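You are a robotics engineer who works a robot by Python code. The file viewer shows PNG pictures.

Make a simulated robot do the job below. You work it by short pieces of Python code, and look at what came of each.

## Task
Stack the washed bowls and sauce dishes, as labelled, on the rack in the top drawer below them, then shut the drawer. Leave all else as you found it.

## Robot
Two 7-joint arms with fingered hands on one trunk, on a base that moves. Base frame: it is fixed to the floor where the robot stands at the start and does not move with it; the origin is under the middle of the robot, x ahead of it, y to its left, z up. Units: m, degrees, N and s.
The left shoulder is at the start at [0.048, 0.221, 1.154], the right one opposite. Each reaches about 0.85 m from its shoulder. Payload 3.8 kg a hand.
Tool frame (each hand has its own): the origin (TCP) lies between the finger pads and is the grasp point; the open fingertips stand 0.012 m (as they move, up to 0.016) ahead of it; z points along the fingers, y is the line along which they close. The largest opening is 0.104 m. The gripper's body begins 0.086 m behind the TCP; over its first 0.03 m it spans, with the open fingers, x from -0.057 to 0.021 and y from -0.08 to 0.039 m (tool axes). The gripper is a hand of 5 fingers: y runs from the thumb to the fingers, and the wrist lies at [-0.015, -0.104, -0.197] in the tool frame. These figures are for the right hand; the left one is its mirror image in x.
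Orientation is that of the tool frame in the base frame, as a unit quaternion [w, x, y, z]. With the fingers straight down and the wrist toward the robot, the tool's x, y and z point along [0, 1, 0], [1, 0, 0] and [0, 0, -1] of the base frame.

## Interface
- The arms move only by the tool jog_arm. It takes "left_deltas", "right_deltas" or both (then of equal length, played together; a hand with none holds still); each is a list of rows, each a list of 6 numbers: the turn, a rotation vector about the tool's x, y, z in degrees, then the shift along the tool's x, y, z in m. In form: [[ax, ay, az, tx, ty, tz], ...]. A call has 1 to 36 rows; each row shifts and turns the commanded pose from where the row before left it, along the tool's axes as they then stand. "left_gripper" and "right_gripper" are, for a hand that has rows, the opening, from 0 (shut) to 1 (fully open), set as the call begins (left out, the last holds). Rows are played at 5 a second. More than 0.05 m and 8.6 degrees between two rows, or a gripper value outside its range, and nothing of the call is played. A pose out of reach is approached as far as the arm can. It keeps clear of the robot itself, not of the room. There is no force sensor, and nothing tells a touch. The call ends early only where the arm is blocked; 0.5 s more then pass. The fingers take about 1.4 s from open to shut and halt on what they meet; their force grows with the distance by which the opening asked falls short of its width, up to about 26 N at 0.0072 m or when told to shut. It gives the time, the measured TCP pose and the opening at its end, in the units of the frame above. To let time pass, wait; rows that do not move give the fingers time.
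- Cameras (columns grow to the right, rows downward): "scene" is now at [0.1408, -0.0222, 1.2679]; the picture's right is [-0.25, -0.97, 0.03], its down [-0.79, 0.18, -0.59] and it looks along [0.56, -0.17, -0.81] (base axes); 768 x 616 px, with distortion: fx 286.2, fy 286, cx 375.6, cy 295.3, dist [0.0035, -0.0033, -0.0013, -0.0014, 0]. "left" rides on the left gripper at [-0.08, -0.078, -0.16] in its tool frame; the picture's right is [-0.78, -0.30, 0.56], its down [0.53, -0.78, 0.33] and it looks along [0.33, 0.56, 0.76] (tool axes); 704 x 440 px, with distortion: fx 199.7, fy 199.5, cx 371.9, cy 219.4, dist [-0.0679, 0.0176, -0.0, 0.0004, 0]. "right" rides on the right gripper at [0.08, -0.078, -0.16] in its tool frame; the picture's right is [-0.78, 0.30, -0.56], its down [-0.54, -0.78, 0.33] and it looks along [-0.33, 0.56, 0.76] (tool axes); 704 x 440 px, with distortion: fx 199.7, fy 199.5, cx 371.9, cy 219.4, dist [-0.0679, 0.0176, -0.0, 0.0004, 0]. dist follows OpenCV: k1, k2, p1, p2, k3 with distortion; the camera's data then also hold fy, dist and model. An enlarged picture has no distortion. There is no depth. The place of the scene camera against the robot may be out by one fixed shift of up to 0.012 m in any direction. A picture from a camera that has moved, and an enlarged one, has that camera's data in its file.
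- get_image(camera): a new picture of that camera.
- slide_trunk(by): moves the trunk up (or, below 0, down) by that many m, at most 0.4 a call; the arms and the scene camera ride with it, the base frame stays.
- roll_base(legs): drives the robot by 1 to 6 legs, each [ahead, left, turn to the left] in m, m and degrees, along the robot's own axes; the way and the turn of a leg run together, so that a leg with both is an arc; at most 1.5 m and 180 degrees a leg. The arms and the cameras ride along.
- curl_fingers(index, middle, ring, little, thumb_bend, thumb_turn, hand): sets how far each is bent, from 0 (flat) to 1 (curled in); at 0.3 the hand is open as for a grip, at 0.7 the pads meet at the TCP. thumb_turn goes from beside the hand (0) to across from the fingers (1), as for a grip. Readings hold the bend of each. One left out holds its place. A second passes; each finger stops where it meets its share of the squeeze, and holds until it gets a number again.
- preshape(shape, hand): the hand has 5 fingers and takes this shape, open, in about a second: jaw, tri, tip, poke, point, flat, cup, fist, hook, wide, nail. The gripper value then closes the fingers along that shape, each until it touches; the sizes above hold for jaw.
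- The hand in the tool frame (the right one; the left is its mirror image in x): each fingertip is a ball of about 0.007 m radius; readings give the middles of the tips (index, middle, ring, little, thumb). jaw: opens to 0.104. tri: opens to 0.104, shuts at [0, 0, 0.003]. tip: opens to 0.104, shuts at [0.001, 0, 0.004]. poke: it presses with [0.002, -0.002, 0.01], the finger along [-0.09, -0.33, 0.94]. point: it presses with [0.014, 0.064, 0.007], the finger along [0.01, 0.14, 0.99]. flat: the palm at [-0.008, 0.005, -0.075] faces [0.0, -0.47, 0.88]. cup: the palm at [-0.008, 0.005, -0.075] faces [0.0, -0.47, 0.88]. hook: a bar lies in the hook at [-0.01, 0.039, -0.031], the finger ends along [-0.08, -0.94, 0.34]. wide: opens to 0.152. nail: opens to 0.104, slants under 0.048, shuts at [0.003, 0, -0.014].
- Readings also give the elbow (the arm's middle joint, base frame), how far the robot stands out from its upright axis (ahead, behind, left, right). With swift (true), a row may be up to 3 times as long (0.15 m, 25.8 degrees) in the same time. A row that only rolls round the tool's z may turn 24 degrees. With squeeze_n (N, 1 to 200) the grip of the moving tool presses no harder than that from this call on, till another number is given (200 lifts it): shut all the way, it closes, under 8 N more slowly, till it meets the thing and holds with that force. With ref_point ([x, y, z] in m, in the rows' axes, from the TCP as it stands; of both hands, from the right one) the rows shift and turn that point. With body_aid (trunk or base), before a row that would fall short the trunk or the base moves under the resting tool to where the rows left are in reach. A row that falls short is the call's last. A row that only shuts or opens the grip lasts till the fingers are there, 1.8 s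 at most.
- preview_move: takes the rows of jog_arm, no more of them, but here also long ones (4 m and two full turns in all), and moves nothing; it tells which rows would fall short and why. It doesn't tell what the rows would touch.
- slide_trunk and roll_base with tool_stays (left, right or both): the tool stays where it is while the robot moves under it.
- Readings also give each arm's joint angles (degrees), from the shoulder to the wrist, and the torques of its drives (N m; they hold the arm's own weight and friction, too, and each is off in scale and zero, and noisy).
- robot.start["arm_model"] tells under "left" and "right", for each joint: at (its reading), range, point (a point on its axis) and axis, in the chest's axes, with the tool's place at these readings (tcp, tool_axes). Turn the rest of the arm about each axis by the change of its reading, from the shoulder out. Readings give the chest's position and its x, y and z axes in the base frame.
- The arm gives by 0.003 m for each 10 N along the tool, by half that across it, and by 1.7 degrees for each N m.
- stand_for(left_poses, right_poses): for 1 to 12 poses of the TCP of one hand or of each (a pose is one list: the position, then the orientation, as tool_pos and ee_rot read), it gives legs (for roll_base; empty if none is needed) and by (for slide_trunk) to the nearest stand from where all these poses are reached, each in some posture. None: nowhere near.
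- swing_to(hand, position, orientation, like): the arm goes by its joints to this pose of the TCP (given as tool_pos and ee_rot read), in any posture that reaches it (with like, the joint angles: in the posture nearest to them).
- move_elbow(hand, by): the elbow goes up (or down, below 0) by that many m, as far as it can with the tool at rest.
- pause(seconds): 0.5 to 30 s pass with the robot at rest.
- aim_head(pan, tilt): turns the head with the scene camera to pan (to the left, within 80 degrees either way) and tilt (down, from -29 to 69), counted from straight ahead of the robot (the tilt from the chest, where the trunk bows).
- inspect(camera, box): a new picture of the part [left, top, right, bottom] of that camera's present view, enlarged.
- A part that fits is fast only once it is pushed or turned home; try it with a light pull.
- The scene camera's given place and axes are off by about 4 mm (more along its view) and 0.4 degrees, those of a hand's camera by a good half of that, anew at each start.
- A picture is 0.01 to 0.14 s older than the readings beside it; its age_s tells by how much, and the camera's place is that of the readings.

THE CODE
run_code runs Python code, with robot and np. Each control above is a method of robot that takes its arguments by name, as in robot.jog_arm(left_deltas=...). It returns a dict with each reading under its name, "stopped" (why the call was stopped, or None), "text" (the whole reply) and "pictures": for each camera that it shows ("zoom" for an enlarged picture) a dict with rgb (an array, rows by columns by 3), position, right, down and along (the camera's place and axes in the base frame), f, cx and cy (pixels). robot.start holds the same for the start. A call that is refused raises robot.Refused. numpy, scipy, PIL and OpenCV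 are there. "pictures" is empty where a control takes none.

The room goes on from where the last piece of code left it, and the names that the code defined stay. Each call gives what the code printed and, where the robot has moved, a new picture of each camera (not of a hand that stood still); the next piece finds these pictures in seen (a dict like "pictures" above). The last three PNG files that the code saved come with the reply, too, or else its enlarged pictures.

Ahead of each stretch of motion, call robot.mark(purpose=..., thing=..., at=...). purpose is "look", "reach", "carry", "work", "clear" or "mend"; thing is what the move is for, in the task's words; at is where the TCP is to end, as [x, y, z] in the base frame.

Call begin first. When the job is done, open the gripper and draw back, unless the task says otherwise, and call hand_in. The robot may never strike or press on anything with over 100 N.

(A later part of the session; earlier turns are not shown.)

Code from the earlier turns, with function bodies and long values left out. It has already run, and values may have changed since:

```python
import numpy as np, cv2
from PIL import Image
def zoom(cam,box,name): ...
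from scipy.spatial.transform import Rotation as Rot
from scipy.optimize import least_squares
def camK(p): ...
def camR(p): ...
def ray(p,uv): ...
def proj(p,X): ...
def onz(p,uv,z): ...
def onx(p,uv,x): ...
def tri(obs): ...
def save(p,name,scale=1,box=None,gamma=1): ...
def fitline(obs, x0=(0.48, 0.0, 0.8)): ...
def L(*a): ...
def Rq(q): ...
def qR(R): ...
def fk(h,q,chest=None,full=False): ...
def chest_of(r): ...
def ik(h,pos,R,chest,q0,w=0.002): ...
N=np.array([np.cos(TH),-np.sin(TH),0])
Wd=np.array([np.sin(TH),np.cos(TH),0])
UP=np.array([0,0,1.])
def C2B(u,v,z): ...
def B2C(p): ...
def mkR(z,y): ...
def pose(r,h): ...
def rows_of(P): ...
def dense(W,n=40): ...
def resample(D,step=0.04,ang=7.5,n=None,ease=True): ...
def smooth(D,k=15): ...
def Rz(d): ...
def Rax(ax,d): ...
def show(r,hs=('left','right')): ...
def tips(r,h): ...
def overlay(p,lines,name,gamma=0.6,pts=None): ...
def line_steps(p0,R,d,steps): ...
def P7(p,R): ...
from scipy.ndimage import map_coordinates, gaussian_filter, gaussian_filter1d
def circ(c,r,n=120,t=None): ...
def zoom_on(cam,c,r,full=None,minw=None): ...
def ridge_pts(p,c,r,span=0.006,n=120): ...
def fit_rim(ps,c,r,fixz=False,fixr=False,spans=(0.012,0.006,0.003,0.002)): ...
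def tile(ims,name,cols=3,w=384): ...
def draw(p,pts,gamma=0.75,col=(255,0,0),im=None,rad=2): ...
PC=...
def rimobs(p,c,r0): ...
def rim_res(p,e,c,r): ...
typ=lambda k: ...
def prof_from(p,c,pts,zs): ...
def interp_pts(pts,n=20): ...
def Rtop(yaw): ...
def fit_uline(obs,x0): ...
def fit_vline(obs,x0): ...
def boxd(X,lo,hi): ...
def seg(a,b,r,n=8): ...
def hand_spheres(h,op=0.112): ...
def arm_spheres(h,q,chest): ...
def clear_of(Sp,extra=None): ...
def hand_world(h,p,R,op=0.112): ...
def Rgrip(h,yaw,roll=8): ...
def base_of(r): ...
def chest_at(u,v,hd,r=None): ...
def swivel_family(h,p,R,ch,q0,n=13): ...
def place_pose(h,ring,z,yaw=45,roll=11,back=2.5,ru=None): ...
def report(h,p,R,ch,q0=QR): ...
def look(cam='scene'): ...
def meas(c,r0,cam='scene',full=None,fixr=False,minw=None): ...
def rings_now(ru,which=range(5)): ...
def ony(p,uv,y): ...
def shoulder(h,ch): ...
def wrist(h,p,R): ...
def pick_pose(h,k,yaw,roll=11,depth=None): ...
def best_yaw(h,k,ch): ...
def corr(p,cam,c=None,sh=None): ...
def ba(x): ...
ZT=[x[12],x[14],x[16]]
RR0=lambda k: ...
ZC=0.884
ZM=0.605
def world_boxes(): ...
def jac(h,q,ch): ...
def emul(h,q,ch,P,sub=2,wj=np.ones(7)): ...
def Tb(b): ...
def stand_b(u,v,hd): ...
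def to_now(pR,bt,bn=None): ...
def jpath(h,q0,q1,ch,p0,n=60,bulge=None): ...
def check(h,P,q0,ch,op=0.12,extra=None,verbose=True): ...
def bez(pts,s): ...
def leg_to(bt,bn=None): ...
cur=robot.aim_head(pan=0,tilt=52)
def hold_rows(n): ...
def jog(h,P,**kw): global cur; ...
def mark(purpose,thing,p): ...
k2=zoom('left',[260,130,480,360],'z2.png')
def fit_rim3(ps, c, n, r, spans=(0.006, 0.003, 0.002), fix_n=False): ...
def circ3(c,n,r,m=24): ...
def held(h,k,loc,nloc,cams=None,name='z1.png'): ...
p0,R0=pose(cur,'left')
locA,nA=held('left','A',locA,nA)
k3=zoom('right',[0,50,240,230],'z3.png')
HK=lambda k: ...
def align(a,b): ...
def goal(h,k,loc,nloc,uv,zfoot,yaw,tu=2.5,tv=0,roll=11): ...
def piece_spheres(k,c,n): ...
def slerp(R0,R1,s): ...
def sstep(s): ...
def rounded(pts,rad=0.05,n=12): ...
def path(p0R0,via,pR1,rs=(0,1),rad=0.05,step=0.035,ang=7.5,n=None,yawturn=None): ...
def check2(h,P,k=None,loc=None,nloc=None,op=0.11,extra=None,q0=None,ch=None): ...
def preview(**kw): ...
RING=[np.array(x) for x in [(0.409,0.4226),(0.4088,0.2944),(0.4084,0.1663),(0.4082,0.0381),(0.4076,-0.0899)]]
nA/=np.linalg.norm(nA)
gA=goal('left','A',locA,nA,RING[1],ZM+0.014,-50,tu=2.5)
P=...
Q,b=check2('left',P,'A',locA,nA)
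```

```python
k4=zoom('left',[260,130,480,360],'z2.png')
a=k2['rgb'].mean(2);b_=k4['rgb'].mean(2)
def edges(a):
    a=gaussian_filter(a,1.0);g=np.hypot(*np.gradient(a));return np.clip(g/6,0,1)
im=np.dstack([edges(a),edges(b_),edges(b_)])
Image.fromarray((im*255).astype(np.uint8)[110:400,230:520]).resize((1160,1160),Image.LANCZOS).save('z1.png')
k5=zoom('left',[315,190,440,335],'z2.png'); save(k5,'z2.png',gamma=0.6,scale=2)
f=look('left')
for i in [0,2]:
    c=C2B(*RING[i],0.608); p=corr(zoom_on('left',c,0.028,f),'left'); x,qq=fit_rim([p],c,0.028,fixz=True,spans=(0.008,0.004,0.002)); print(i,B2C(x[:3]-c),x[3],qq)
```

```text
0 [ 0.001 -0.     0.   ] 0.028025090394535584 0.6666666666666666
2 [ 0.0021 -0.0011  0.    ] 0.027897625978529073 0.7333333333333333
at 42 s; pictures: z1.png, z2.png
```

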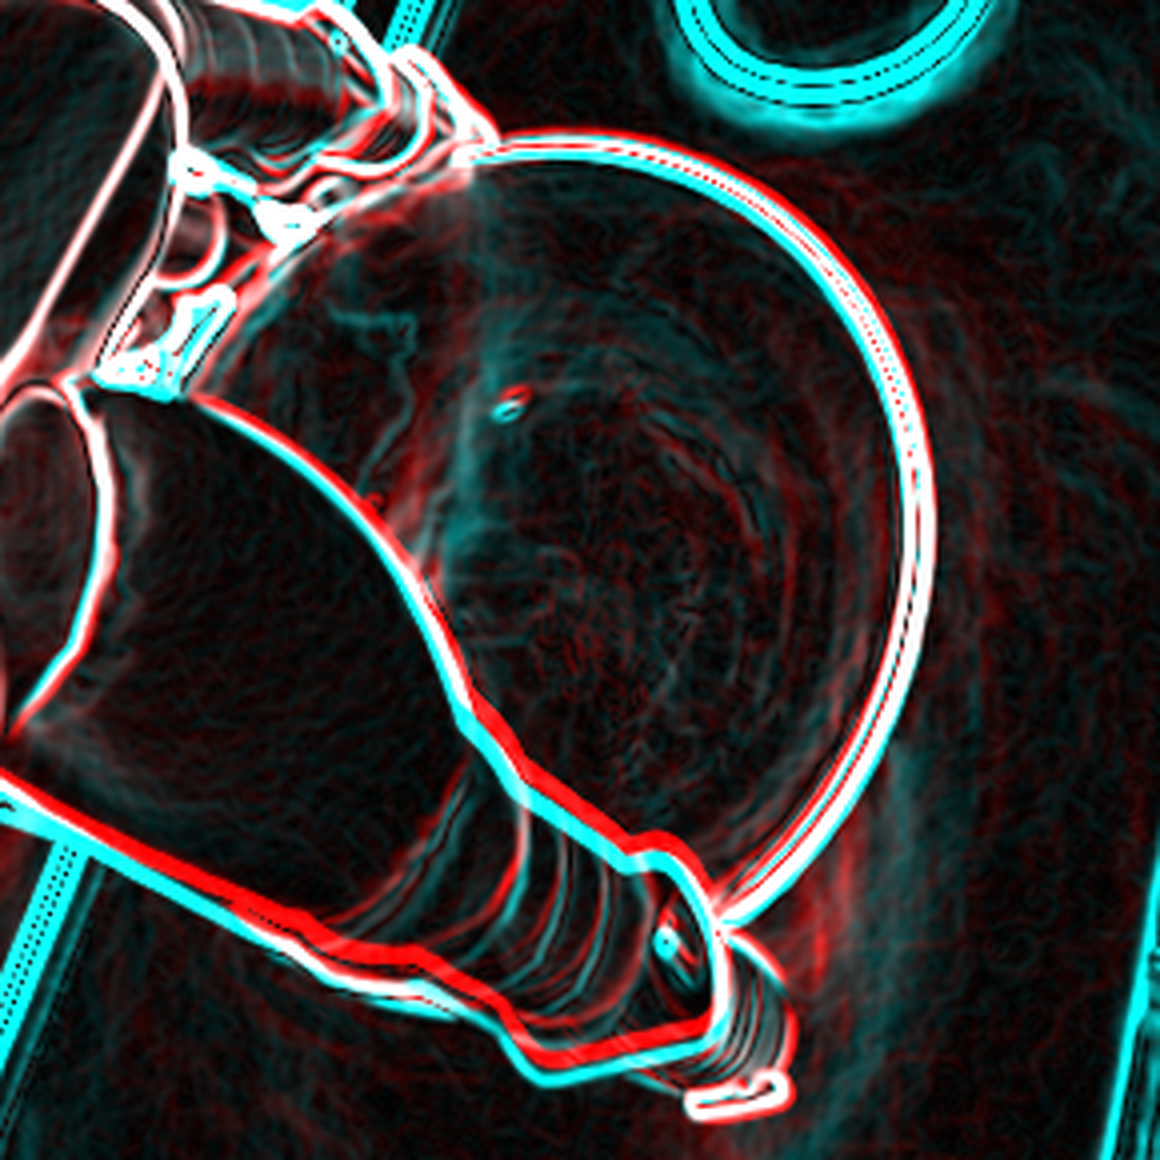

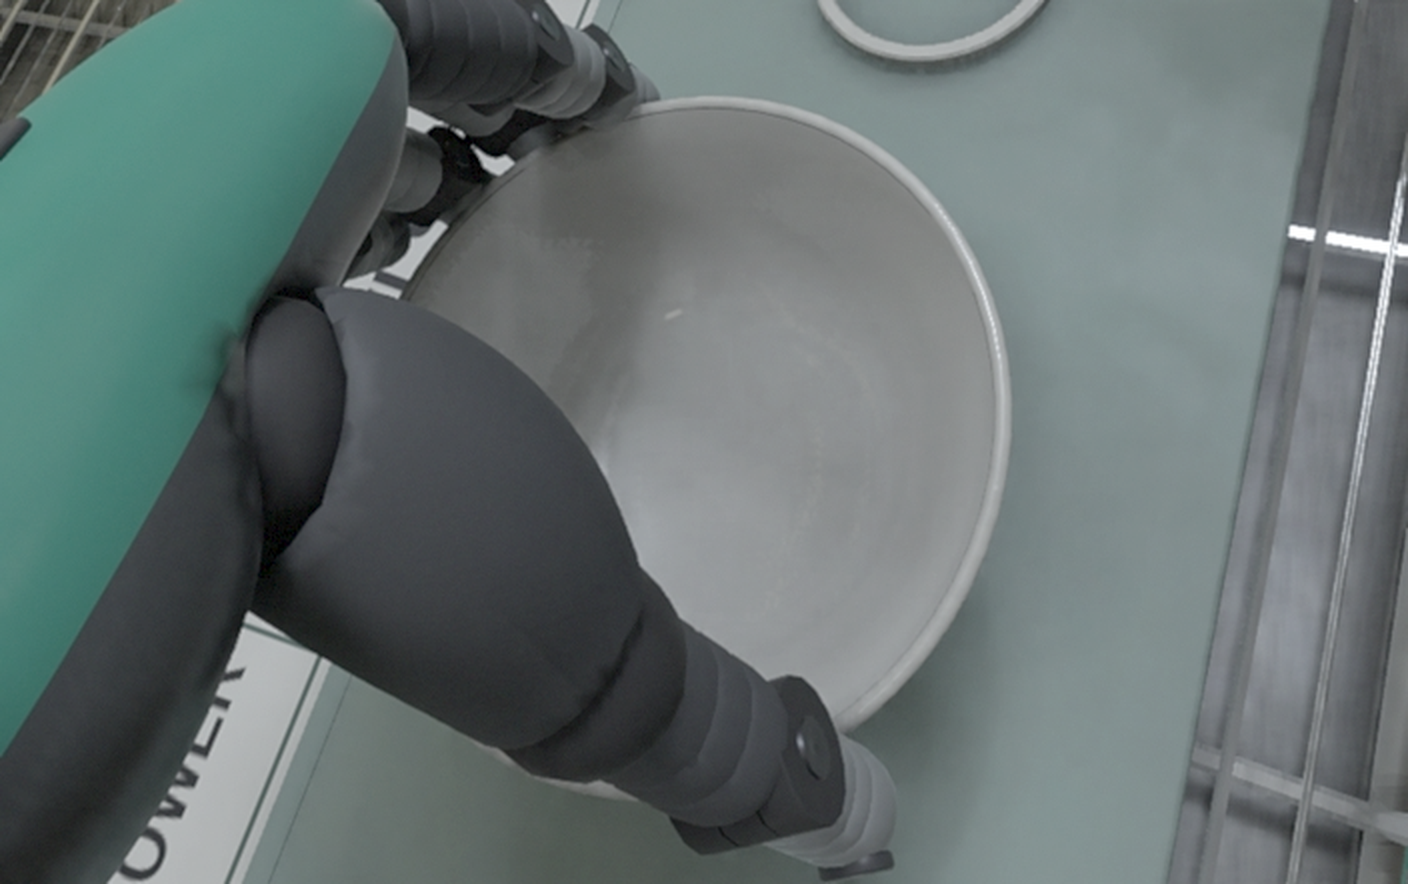

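```python
locA=R0.T@(PC['A']-p0); nA=R0.T@UP
def foot_now(h,k,loc,nloc):
    p,R=pose(cur,h); return B2C(p+R@loc-R@nloc*HK(k)),np.degrees(B2C(R@nloc)[:2])
print(foot_now('left','A',locA,nA))
g=goal('left','A',locA,nA,RING[1]+[0.001,0],ZM-0.0005,-50,tu=2.0)
pc=pose(cur,'left')
P=[pc,(g[0]+[0,0,0.008],slerp(pc[1],g[1],0.7)),(g[0]+[0,0,0.003],g[1]),g]
print(clear_of(hand_world('left',*g,0.125)))
mark('carry','plain bowl',g[0]); jog('left',P); show(cur,['left']); print(foot_now('left','A',locA,nA))
def diffview(a,b,name,crop=None):
    im=np.dstack([edges(a['rgb'].mean(2))]+[edges(b['rgb'].mean(2))]*2)
    Image.fromarray((im*255).astype(np.uint8)).resize((1056,660),Image.LANCZOS).save(name)
k6=zoom('left',[315,190,440,335],'z2.png'); diffview(k5,k6,'z2.png')
```

```text
(array([0.4069, 0.2957, 0.6194]), array([ 2.8783, -0.3533]))
{'face': 0.018, 'bar': 0.06, 'counter': 0.068, 'railR': 0.41, 'railL': 0.119, 'railF': 0.055}
t 42.8 stopped None base [0.0952, 0.2344, -6.4] chest [0.0722, 0.2359, 1.281] [0.9931, -0.1134, -0.03] trunk [-0.352, 0.104]
left uvz [0.4036 0.2897 0.6585] [0.018, 0.951, 0.287, -0.112] open 0.0987 q [5.5, 18.7, -36.5, 75.1, 52.1, -41.8, -35.7] tq [8.14, 0.75, 2.87, 4.87, -0.1, 0.63, -0.11] elbow [0.1861, 0.5249, 1.0014]
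(array([0.4074, 0.2932, 0.6062]), array([ 2.1837, -0.1748]))
at 43 s; pictures: scene, left, z2.png
```

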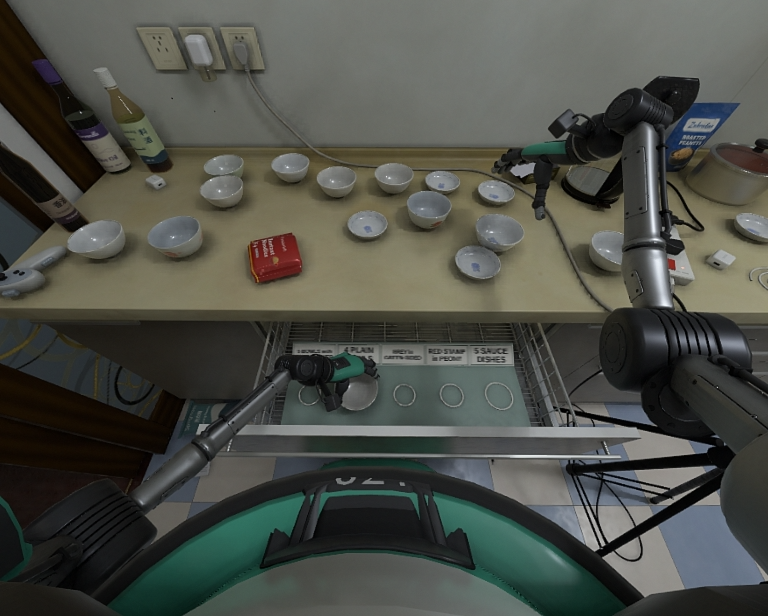

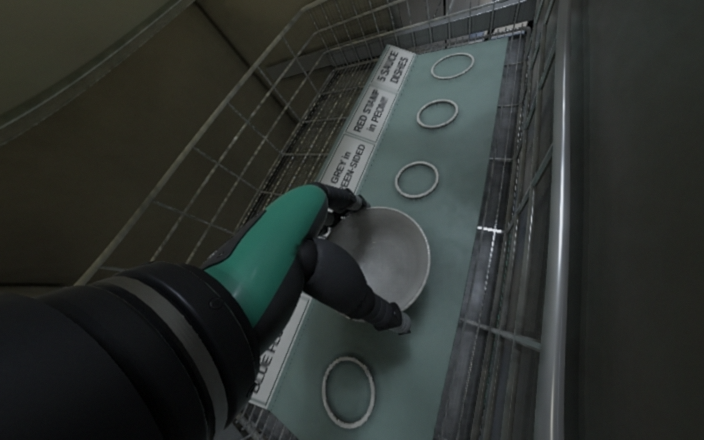

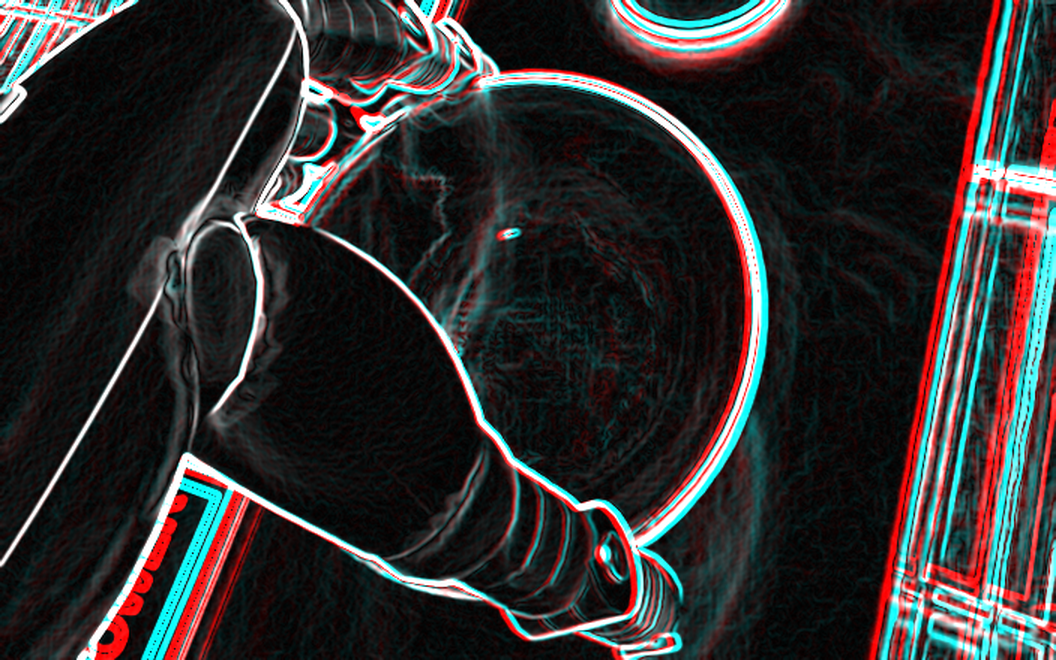

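```python
x,q,p=meas(PC['C'],RR0('C'),'right'); print('C by right cam',B2C(x[:3]-PC['C']),x[3],q)
pl=pose(cur,'left'); park=(C2B(0.36,0.64,1.0),Rgrip('left',0,0))
PLx=path(pl,[pl[0]+[0,0,0.045],C2B(0.376,0.293,0.785),C2B(0.372,0.31,0.95)],park,rs=(0.35,1),rad=0.06,step=0.042)
Q,b=check2('left',PLx,op=0.124)
pC,RC_=pick_pose('right','C',15,depth=0.008)
PRx=resample(dense([pose(cur,'right'),(pC+[0,0,0.03],RC_),(pC,RC_)]),n=8)
PRx=[PRx[0]]*(len(PLx)-len(PRx))+PRx
assert preview(left=PLx,right=PRx) and min(b.values())>0.012
mark('clear','plain bowl',park[0])
jog('left',hold_rows(1),g=0.81); print(cur['left_opening'])
cur=robot.jog_arm(left_deltas=rows_of(PLx),right_deltas=rows_of(PRx),right_gripper=0.88); show(cur); print(B2C(pC))
def stack_meas(ring,k,ztop,cams=('scene',),name='z1.png'):
    c=C2B(*RING[ring],ztop); ps=[corr(zoom_on(cam,c,RR0(k)),cam) for cam in cams]
    best=None
    for dz in [0,-0.008,0.008]:
        x,q,e=rimobs(ps[0],c+[0,0,dz],RR0(k))
        o=np.array(ps[0]['position']); cc=o+(x[:3]-o)*RR0(k)/x[3]
        c2,n2,q=fit_rim3(ps,cc,UP,RR0(k),spans=(0.003,0.002))
        if best is None or q>best[2]: best=(c2,n2,q)
    c2,n2,q=best
    tile([draw(p,circ3(c2,n2,RR0(k)),rad=1) for p in ps],name,cols=len(ps),w=700)
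    print('stack',ring+1,'rim',B2C(c2).round(4),'off ring',(B2C(c2)[:2]-RING[ring]).round(4),'tilt',np.degrees(B2C(n2)[:2]).round(1),'q',round(q,2))
    return c2,n2
stack_meas(1,'A',0.661)
```

```text
C by right cam [0.0005 0.0014 0.    ] 0.05452072114579258 0.9
left 16 rows; end q [-41.  34.  46. 140.  54. -74.   2.] q6 min -77.0 q4 75.0 144.0 {'h.face': 0.017, 'h.counter': 0.023, 'h.railF': 0.037, 'a.face': 0.031}
['left hand would fall short: row 11, 12 (row 11: joint 4 at its end (1 is at the shoulder); short by 0.029 m and 6.0 degrees; another posture of the arm reaches the last pose; with body_aid the robot looks for a place from which the rows are in reach)']
Traceback (most recent call last):
  File "code56", line 9, in <module>
    assert preview(left=PLx,right=PRx) and min(b.values())>0.012
           ^^^^^^^^^^^^^^^^^^^^^^^^^^^^^^^^^^^^^^^^^^^^^^^^^^^^^
AssertionError
at 43 s; pictures: scene, 311_zoom.png
```

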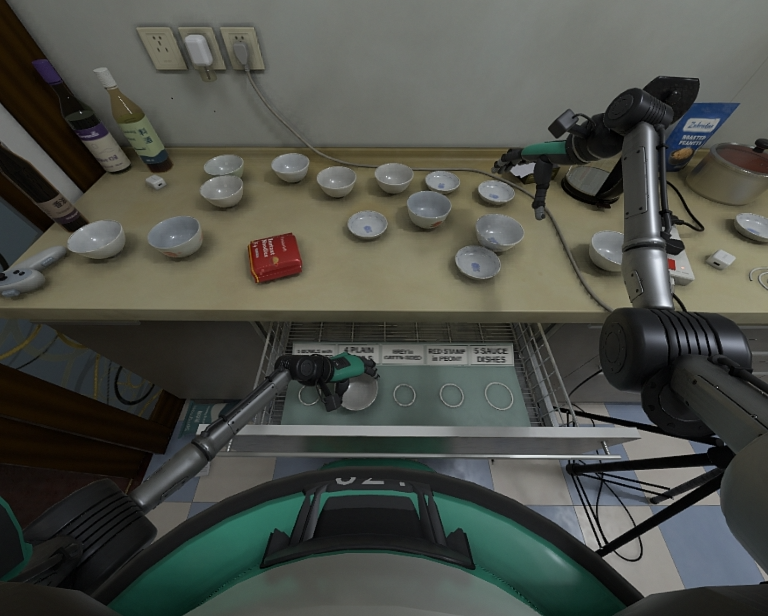

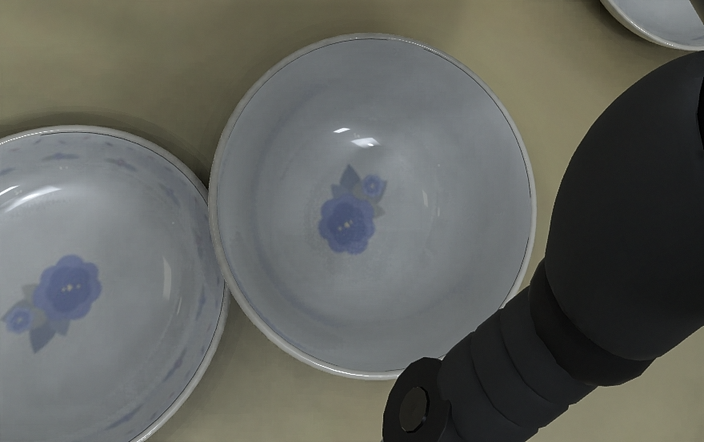

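```python
park=(C2B(0.385,0.64,0.935),Rgrip('left',-35,0))
PLx=path(pl,[pl[0]+[0,0,0.045],C2B(0.376,0.293,0.785),C2B(0.378,0.30,0.925)],park,rs=(0.5,1),rad=0.06,step=0.042)
Q,b=check2('left',PLx,op=0.124)
PRx=resample(dense([pose(cur,'right'),(pC+[0,0,0.03],RC_),(pC,RC_)]),n=8)
PRx=[PRx[0]]*(len(PLx)-len(PRx))+PRx
assert preview(left=PLx,right=PRx) and min(b.values())>0.012
mark('clear','plain bowl',park[0])
jog('left',hold_rows(1),g=0.81); print(cur['left_opening'])
cur=robot.jog_arm(left_deltas=rows_of(PLx),right_deltas=rows_of(PRx),right_gripper=0.88); show(cur); print(B2C(pC))
def stack_meas(ring,k,ztop,cams=('scene',),name='z1.png'):
    c=C2B(*RING[ring],ztop); ps=[corr(zoom_on(cam,c,RR0(k)),cam) for cam in cams]
    best=None
    for dz in [0,-0.008,0.008]:
        x,q,e=rimobs(ps[0],c+[0,0,dz],RR0(k))
        o=np.array(ps[0]['position']); cc=o+(x[:3]-o)*RR0(k)/x[3]
        c2,n2,q=fit_rim3(ps,cc,UP,RR0(k),spans=(0.003,0.002))
        if best is None or q>best[2]: best=(c2,n2,q)
    c2,n2,q=best
    tile([draw(p,circ3(c2,n2,RR0(k)),rad=1) for p in ps],name,cols=len(ps),w=700)
    print('stack',ring+1,'rim',B2C(c2).round(4),'off ring',(B2C(c2)[:2]-RING[ring]).round(4),'tilt',np.degrees(B2C(n2)[:2]).round(1),'q',round(q,2))
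    return c2,n2
stack_meas(1,'A',0.661)
```

```text
left 16 rows; end q [-37.  45.  36. 119.  78. -66. -39.] q6 min -74.0 q4 75.0 130.0 {'h.face': 0.017, 'h.counter': 0.022, 'h.railF': 0.037, 'a.face': 0.031}
0.1233
t 48.1 stopped None base [0.0953, 0.2344, -6.4] chest [0.0728, 0.2355, 1.2821] [0.9931, -0.1133, -0.0301] trunk [-0.352, 0.104]
left uvz [0.3846 0.6433 0.9321] [0.002, 0.912, 0.41, 0.0] open 0.1231 q [-36.6, 44.0, 35.8, 118.6, 77.6, -66.9, -40.8] tq [2.3, 7.7, 5.94, 4.02, 0.47, 0.53, 0.05] elbow [0.06, 0.6736, 1.1116]
right uvz [ 0.6944 -0.0426  0.9331] [-0.07, 0.65, 0.754, 0.062] open 0.1336 q [40.7, 17.0, 1.0, 62.3, 36.3, -71.8, -21.5] tq [15.63, 3.55, 2.75, 7.63, 0.44, 0.43, -0.01] elbow [0.2783, -0.0959, 1.0831]
[ 0.6945 -0.0432  0.9333]
stack 2 rim [0.4075 0.2907 0.6623] off ring [-0.0013 -0.0037] tilt [-4.1 -5.3] q 1.0
at 48 s; pictures: scene, right, left, z1.png
```

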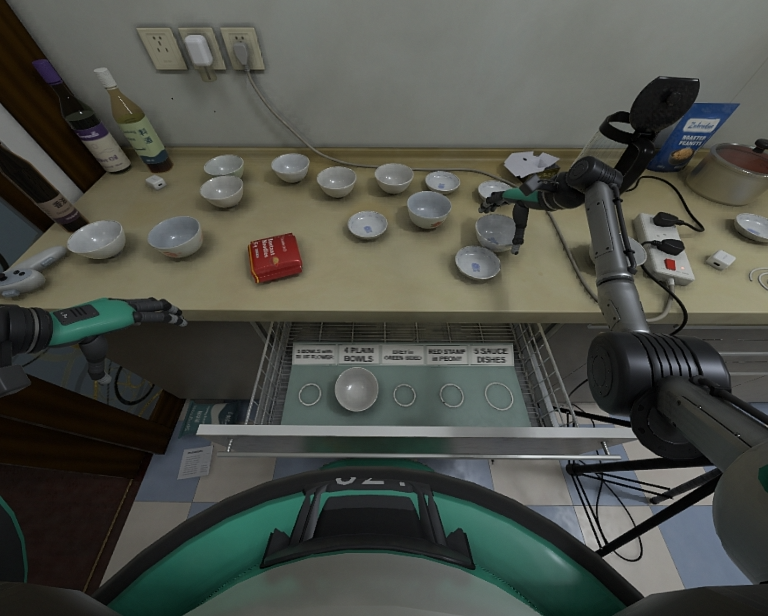

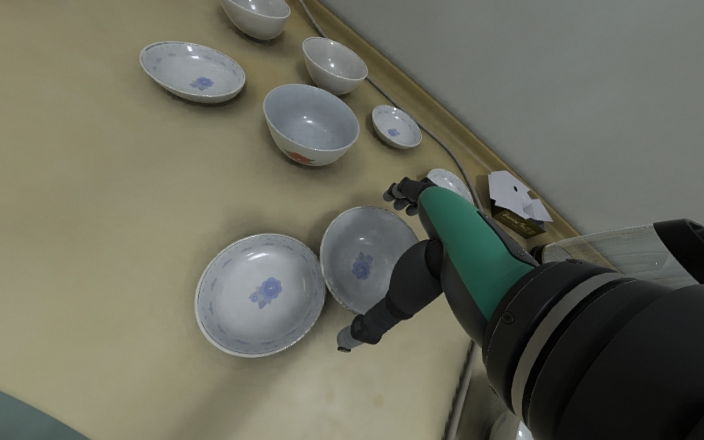

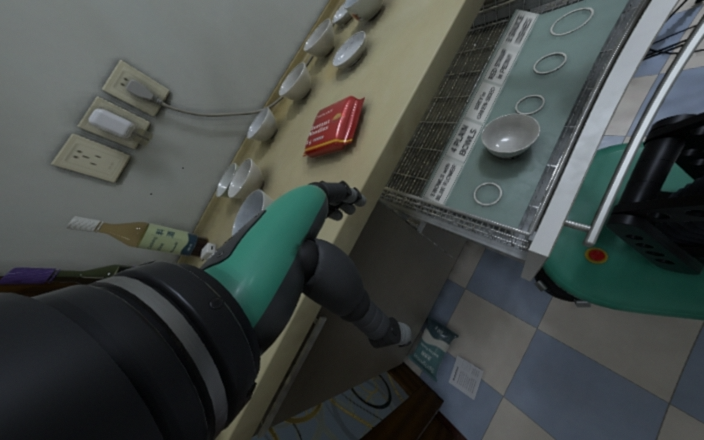

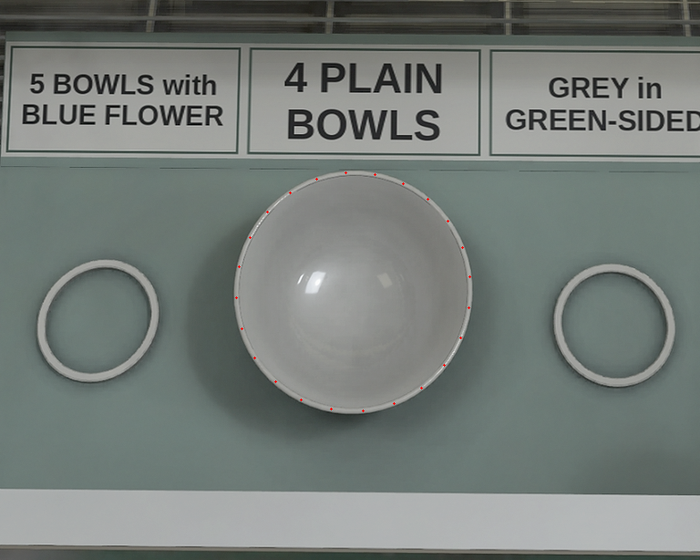

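```python
c2_,n2_=stack_meas(1,'A',0.661,cams=('scene','left'))
print('foot',B2C(c2_-n2_*0.056))
stack_meas(1,'A',0.661,cams=('left',),name='z2.png')
m1=zoom('left',[470,95,560,185],'z3.png'); save(m1,'z3.png',gamma=0.6,scale=1.5)
```

```text
stack 2 rim [0.4064 0.291  0.6657] off ring [-0.0024 -0.0034] tilt [-3.8  0.4] q 0.59
foot [0.4101 0.2906 0.6098]
stack 2 rim [0.4032 0.3122 0.6788] off ring [-0.0056  0.0178] tilt [-1.1 -0.2] q 0.61
at 48 s; pictures: z1.png, z2.png, z3.png
```

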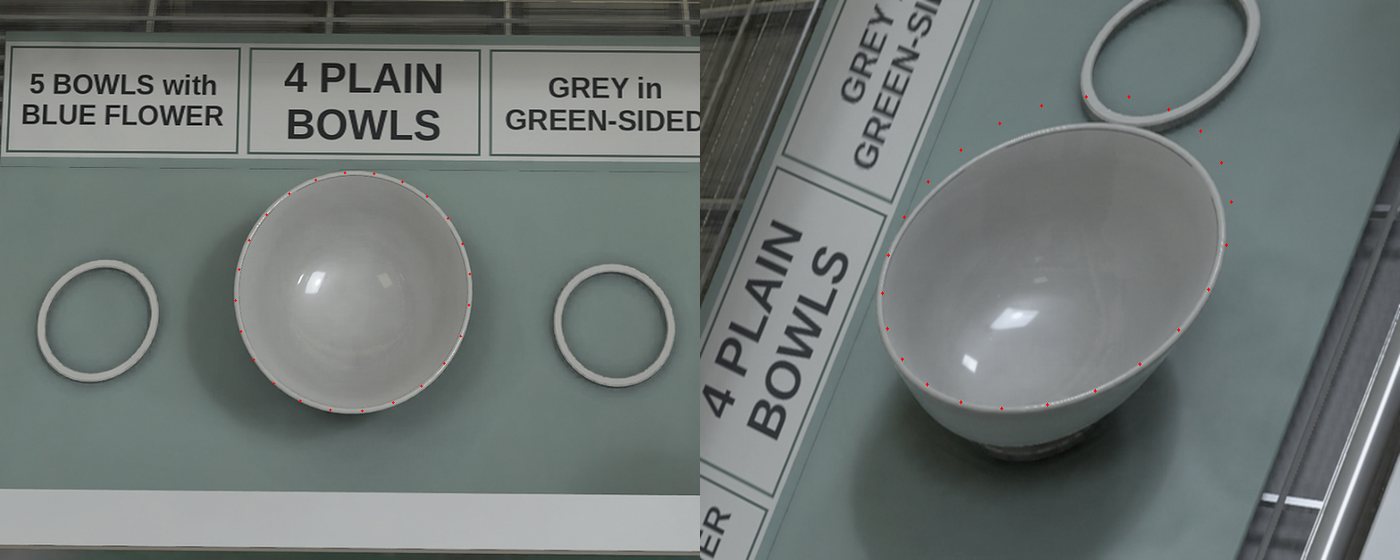

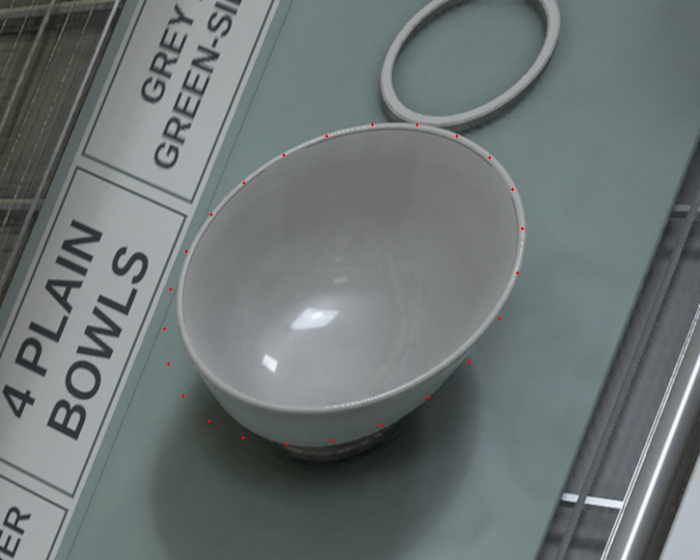

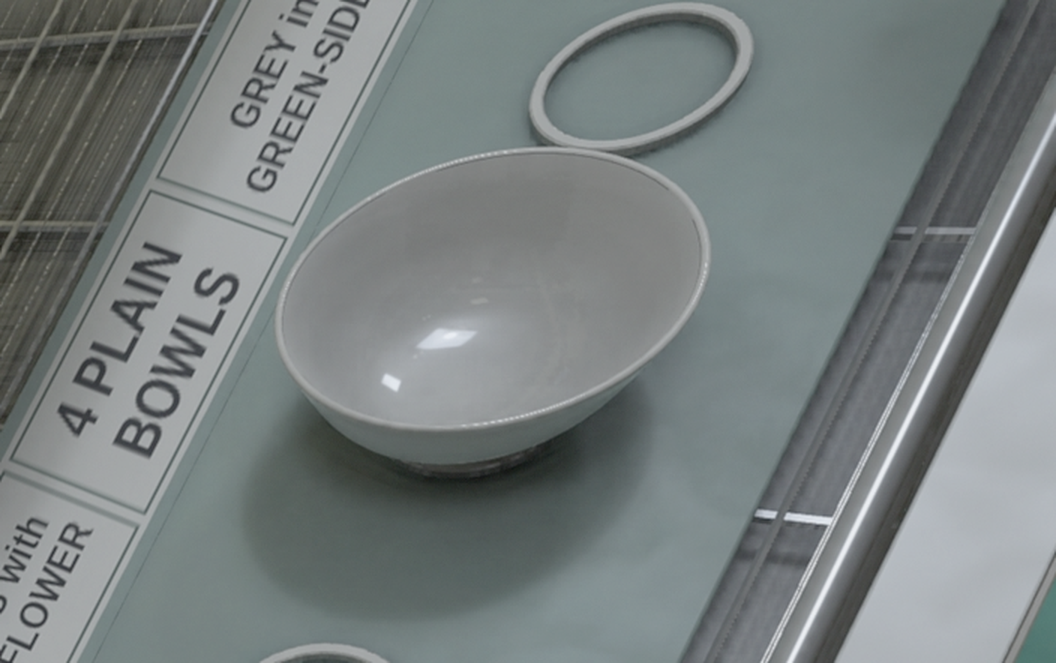

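```python
def ridge_map(p,c):
    pxm=p['f']/((np.array(c)-p['position'])@p['along']); sg=max(0.0007*pxm,1.0)
    g=np.log(p['rgb'][:,:,2].astype(float)+8)
    xx=gaussian_filter(g,sg,order=(0,2));yy=gaussian_filter(g,sg,order=(2,0));xy=gaussian_filter(g,sg,order=(1,1))
    return xx*sg*sg,yy*sg*sg,xy*sg*sg
def rim_score(p,M,X,vis):
    cc=(X-p['position'])@camR(p).T; uv=cc[...,:2]/cc[...,2:]*p['f']+[p['cx'],p['cy']]
    tg=np.roll(uv,-1,-2)-np.roll(uv,1,-2);tg/=np.linalg.norm(tg,axis=-1,keepdims=True);nx,ny=tg[...,1],-tg[...,0]
    co=[uv[...,1].ravel(),uv[...,0].ravel()]
    a,b,c=[map_coordinates(m,co,order=1,mode='constant').reshape(nx.shape) for m in M]
    d=-(a*nx*nx+b*ny*ny+2*c*nx*ny)
    return (np.clip(d,-0.01,0.04)*vis).sum(-1)
def visible(p,X,sph):
    if sph is None: return np.ones(len(X))
    o=np.array(p['position']);v=X-o;Ln=np.linalg.norm(v,axis=1);v/=Ln[:,None]
    w=sph[:,:3]-o;t=v@w.T;d2=(w*w).sum(1)[None]-t*t
    return 1.0*~((d2<(sph[:,3]*0.9)**2)&(t>0.04)&(t<Ln[:,None]-0.004)).any(1)
def fit_rim_g(ps,c,n,r,sph=None,sc=(0.004,0.004,0.005,5,5),iters=9,m=1500,seed=0):
    rng=np.random.default_rng(seed);c=np.array(c,float);n=np.array(n,float)
    a=np.cross([0,1,0],n);a/=np.linalg.norm(a);F=np.c_[a,np.cross(n,a),n]
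    t=np.linspace(0,2*np.pi,90,endpoint=False);base=r*np.c_[np.cos(t),np.sin(t),0*t]
    Ms=[ridge_map(p,c) for p in ps];vis=[visible(p,base@F.T+c,sph) for p in ps]
    Mb=[[gaussian_filter(x,2.0)*3 for x in M] for M in Ms]
    mu=np.zeros(5);Cv=np.diag(np.array(sc,float)**2)
    for it in range(iters):
        Y=rng.multivariate_normal(mu,Cv,m*(4 if it==0 else 1))
        Rr=Rot.from_rotvec(np.c_[np.radians(Y[:,3:]),np.zeros(len(Y))]).as_matrix()
        X=(np.einsum('kij,nj->kni',Rr,base)+Y[:,None,:3])@F.T+c
        S=sum(rim_score(p,(Mb if it<2 else Ms)[i],X,vis[i]) for i,p in enumerate(ps))
        E=Y[np.argsort(-S)[:40]];mu=E.mean(0);Cv=np.cov(E.T)*1.5+np.diag([1e-9]*3+[1e-3]*2)
    n2=F@Rot.from_rotvec([*np.radians(mu[3:]),0]).as_matrix()[:,2]
    return c+F@mu[:3],n2,float(S.max()/sum(v.sum() for v in vis))
def stack_meas(ring,k,ztop,cams=('scene',),name='z1.png',sph=None):
    c=C2B(*RING[ring],ztop); ps=[corr(zoom_on(cam,c,RR0(k)*1.1),cam) for cam in cams]
    c2,n2,q=max([fit_rim_g(ps,c,UP,RR0(k),sph,seed=s) for s in range(2)],key=lambda o:o[2])
    tile([draw(p,circ3(c2,n2,RR0(k)),rad=1) for p in ps],name,cols=len(ps),w=600)
    print('stack',ring+1,'rim',B2C(c2).round(4),'foot off ring',(B2C(c2-n2*HK(k))[:2]-RING[ring]).round(4),'tilt',np.degrees(B2C(n2)[:2]).round(1),'q',round(q,4))
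    return c2,n2
cA,nA_=stack_meas(1,'A',0.661,cams=('scene','left'))
stack_meas(1,'A',0.661,cams=('left',),name='z2.png')
def held(h,k,loc,nloc,cams=None,name='z1.png'):
    p,R=pose(cur,h);c=p+R@loc;n=R@nloc
    ps=[corr(zoom_on(cam,c,RR0(k)),cam) for cam in (cams or [h,'scene'])]
    sph=hand_world(h,p,R,0.102)
    c2,n2,q=max([fit_rim_g(ps,c,n,RR0(k),sph,sc=(0.003,0.003,0.003,4,4),seed=s) for s in range(3)],key=lambda o:o[2])
    tile([draw(pp,circ3(c2,n2,RR0(k)),rad=1) for pp in ps],name,cols=len(ps),w=600)
    print('held',k,'shift',B2C(c2-c).round(4),'tilt',np.degrees(B2C(n2)[:2]).round(1),'q',round(q,4),'loc',(R.T@(c2-p)).round(4),(R.T@n2).round(3))
    return R.T@(c2-p),R.T@n2
mark('reach','blue-flower bowl',pC)
p0,R0=pose(cur,'right'); loc=R0.T@(PC['C']-p0); nl=R0.T@UP
jog('right',hold_rows(1),g=0.55,squeeze_n=10); T=tips(cur,'right')-PC['C']; print(cur['right_opening'],T[:,2],np.linalg.norm(T[:,:2],axis=1))
P=line_steps(pose(cur,'right')[0],R0,UP,[0.005,0.012,0.018,0.016,0.008])
mark('carry','blue-flower bowl',P[-1][0]); jog('right',P); show(cur,['right'])
loc,nl=held('right','C',loc,nl,name='z3.png'); held('right','C',loc,nl,cams=['right'],name='z2.png');
```

```text
stack 2 rim [0.4082 0.291  0.6598] foot off ring [0.0032 0.0021] tilt [-3.9 -5.6] q 0.04
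stack 2 rim [0.4081 0.2913 0.6603] foot off ring [0.0031 0.0024] tilt [-3.9 -5.7] q 0.04
0.0994 [-0.0068 -0.012  -0.011   0.003  -0.0065] [0.0625 0.0587 0.0592 0.0661 0.0611]
t 50.6 stopped None base [0.0953, 0.2344, -6.4] chest [0.073, 0.2355, 1.2821] [0.9931, -0.1134, -0.0303] trunk [-0.352, 0.104]
right uvz [ 0.6955 -0.0436  0.9916] [-0.071, 0.651, 0.753, 0.062] open 0.1041 q [43.8, 18.3, 0.8, 67.4, 36.1, -79.0, -17.5] tq [17.11, 3.9, 2.97, 7.39, 0.53, 0.56, -0.03] elbow [0.2832, -0.1021, 1.0952]
held C shift [-0.0005  0.001  -0.0029] tilt [0.4 0. ] q 0.0298 loc [-0.0046 -0.0003 -0.0052] [ 0.186  0.008 -0.982]
held C shift [ 0.0005  0.0007 -0.0012] tilt [0.7 0.4] q 0.0334 loc [-0.0043  0.0003 -0.0039] [ 0.191  0.014 -0.982]
at 51 s; pictures: scene, right, z1.png, z3.png, z2.png
```

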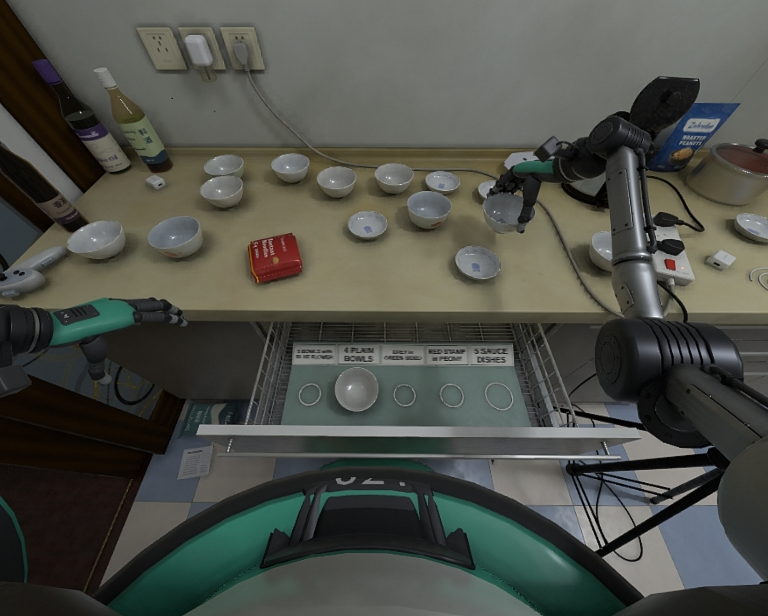

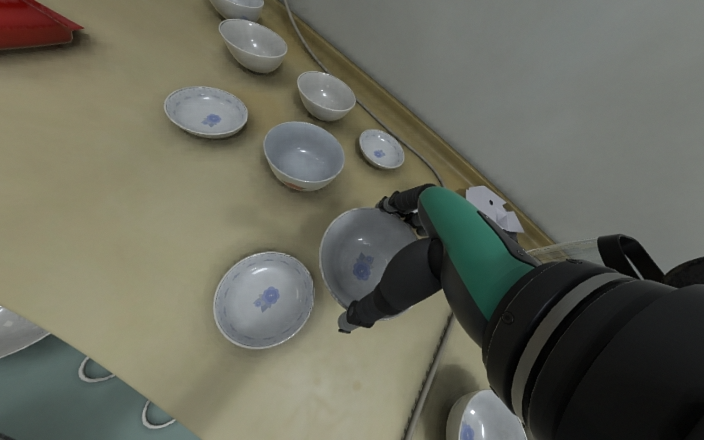

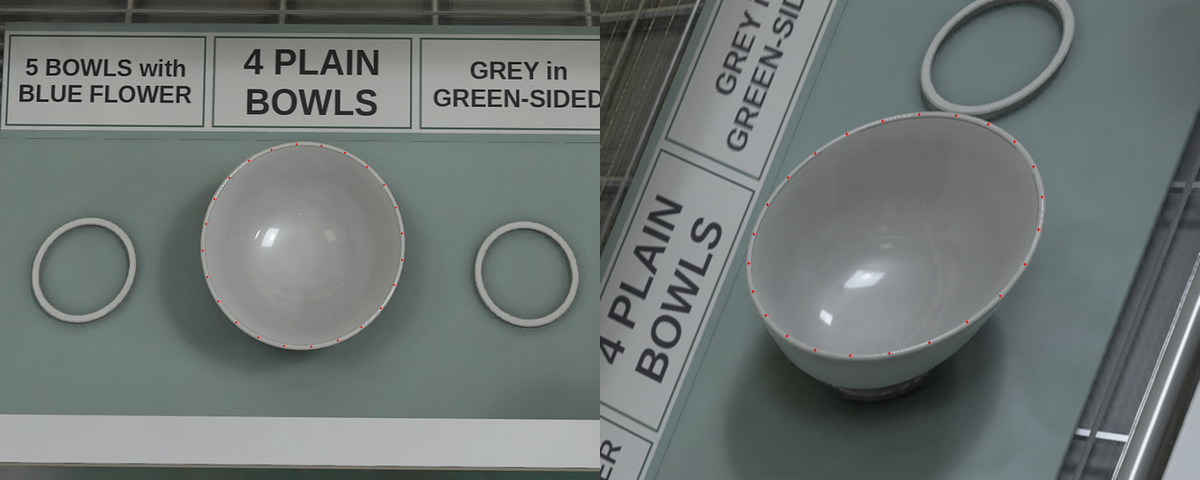

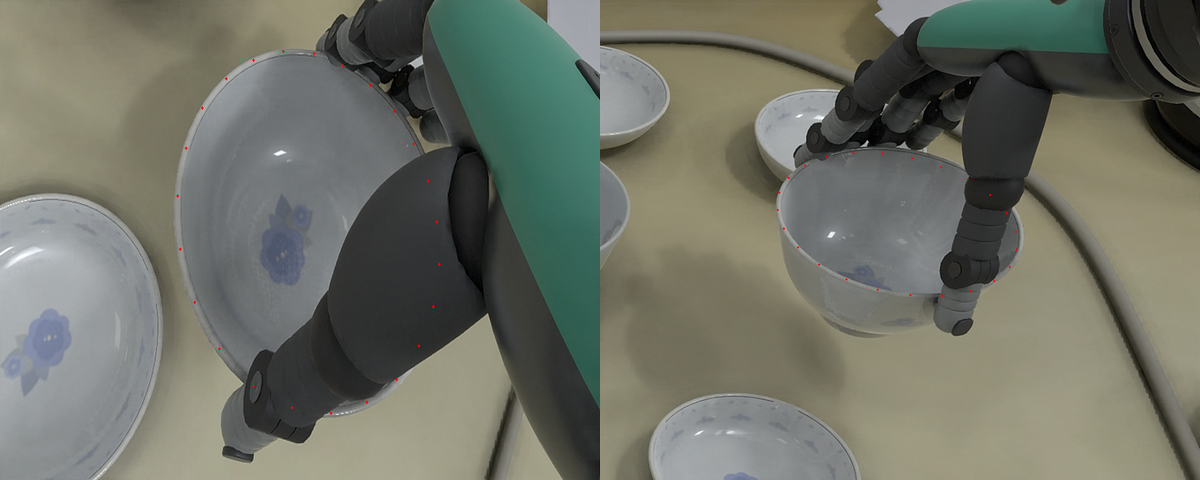

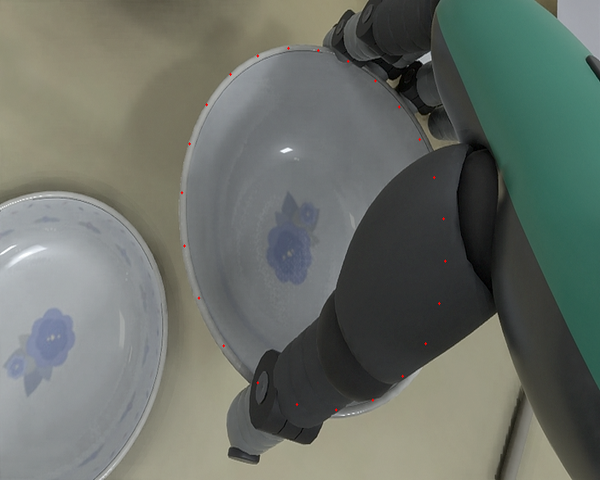

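```python
n1=zoom('right',[355,195,435,250],'z1.png'); save(n1,'z1.png',gamma=0.55,scale=1.5)
n2=zoom('scene',[478,185,540,235],'z2.png'); save(n2,'z2.png',gamma=0.55,scale=1.5)
n3=zoom('right',[315,205,425,330],'z3.png'); save(n3,'z3.png',gamma=0.55,scale=2)
```

```text
at 51 s; pictures: z1.png, z2.png, z3.png
```

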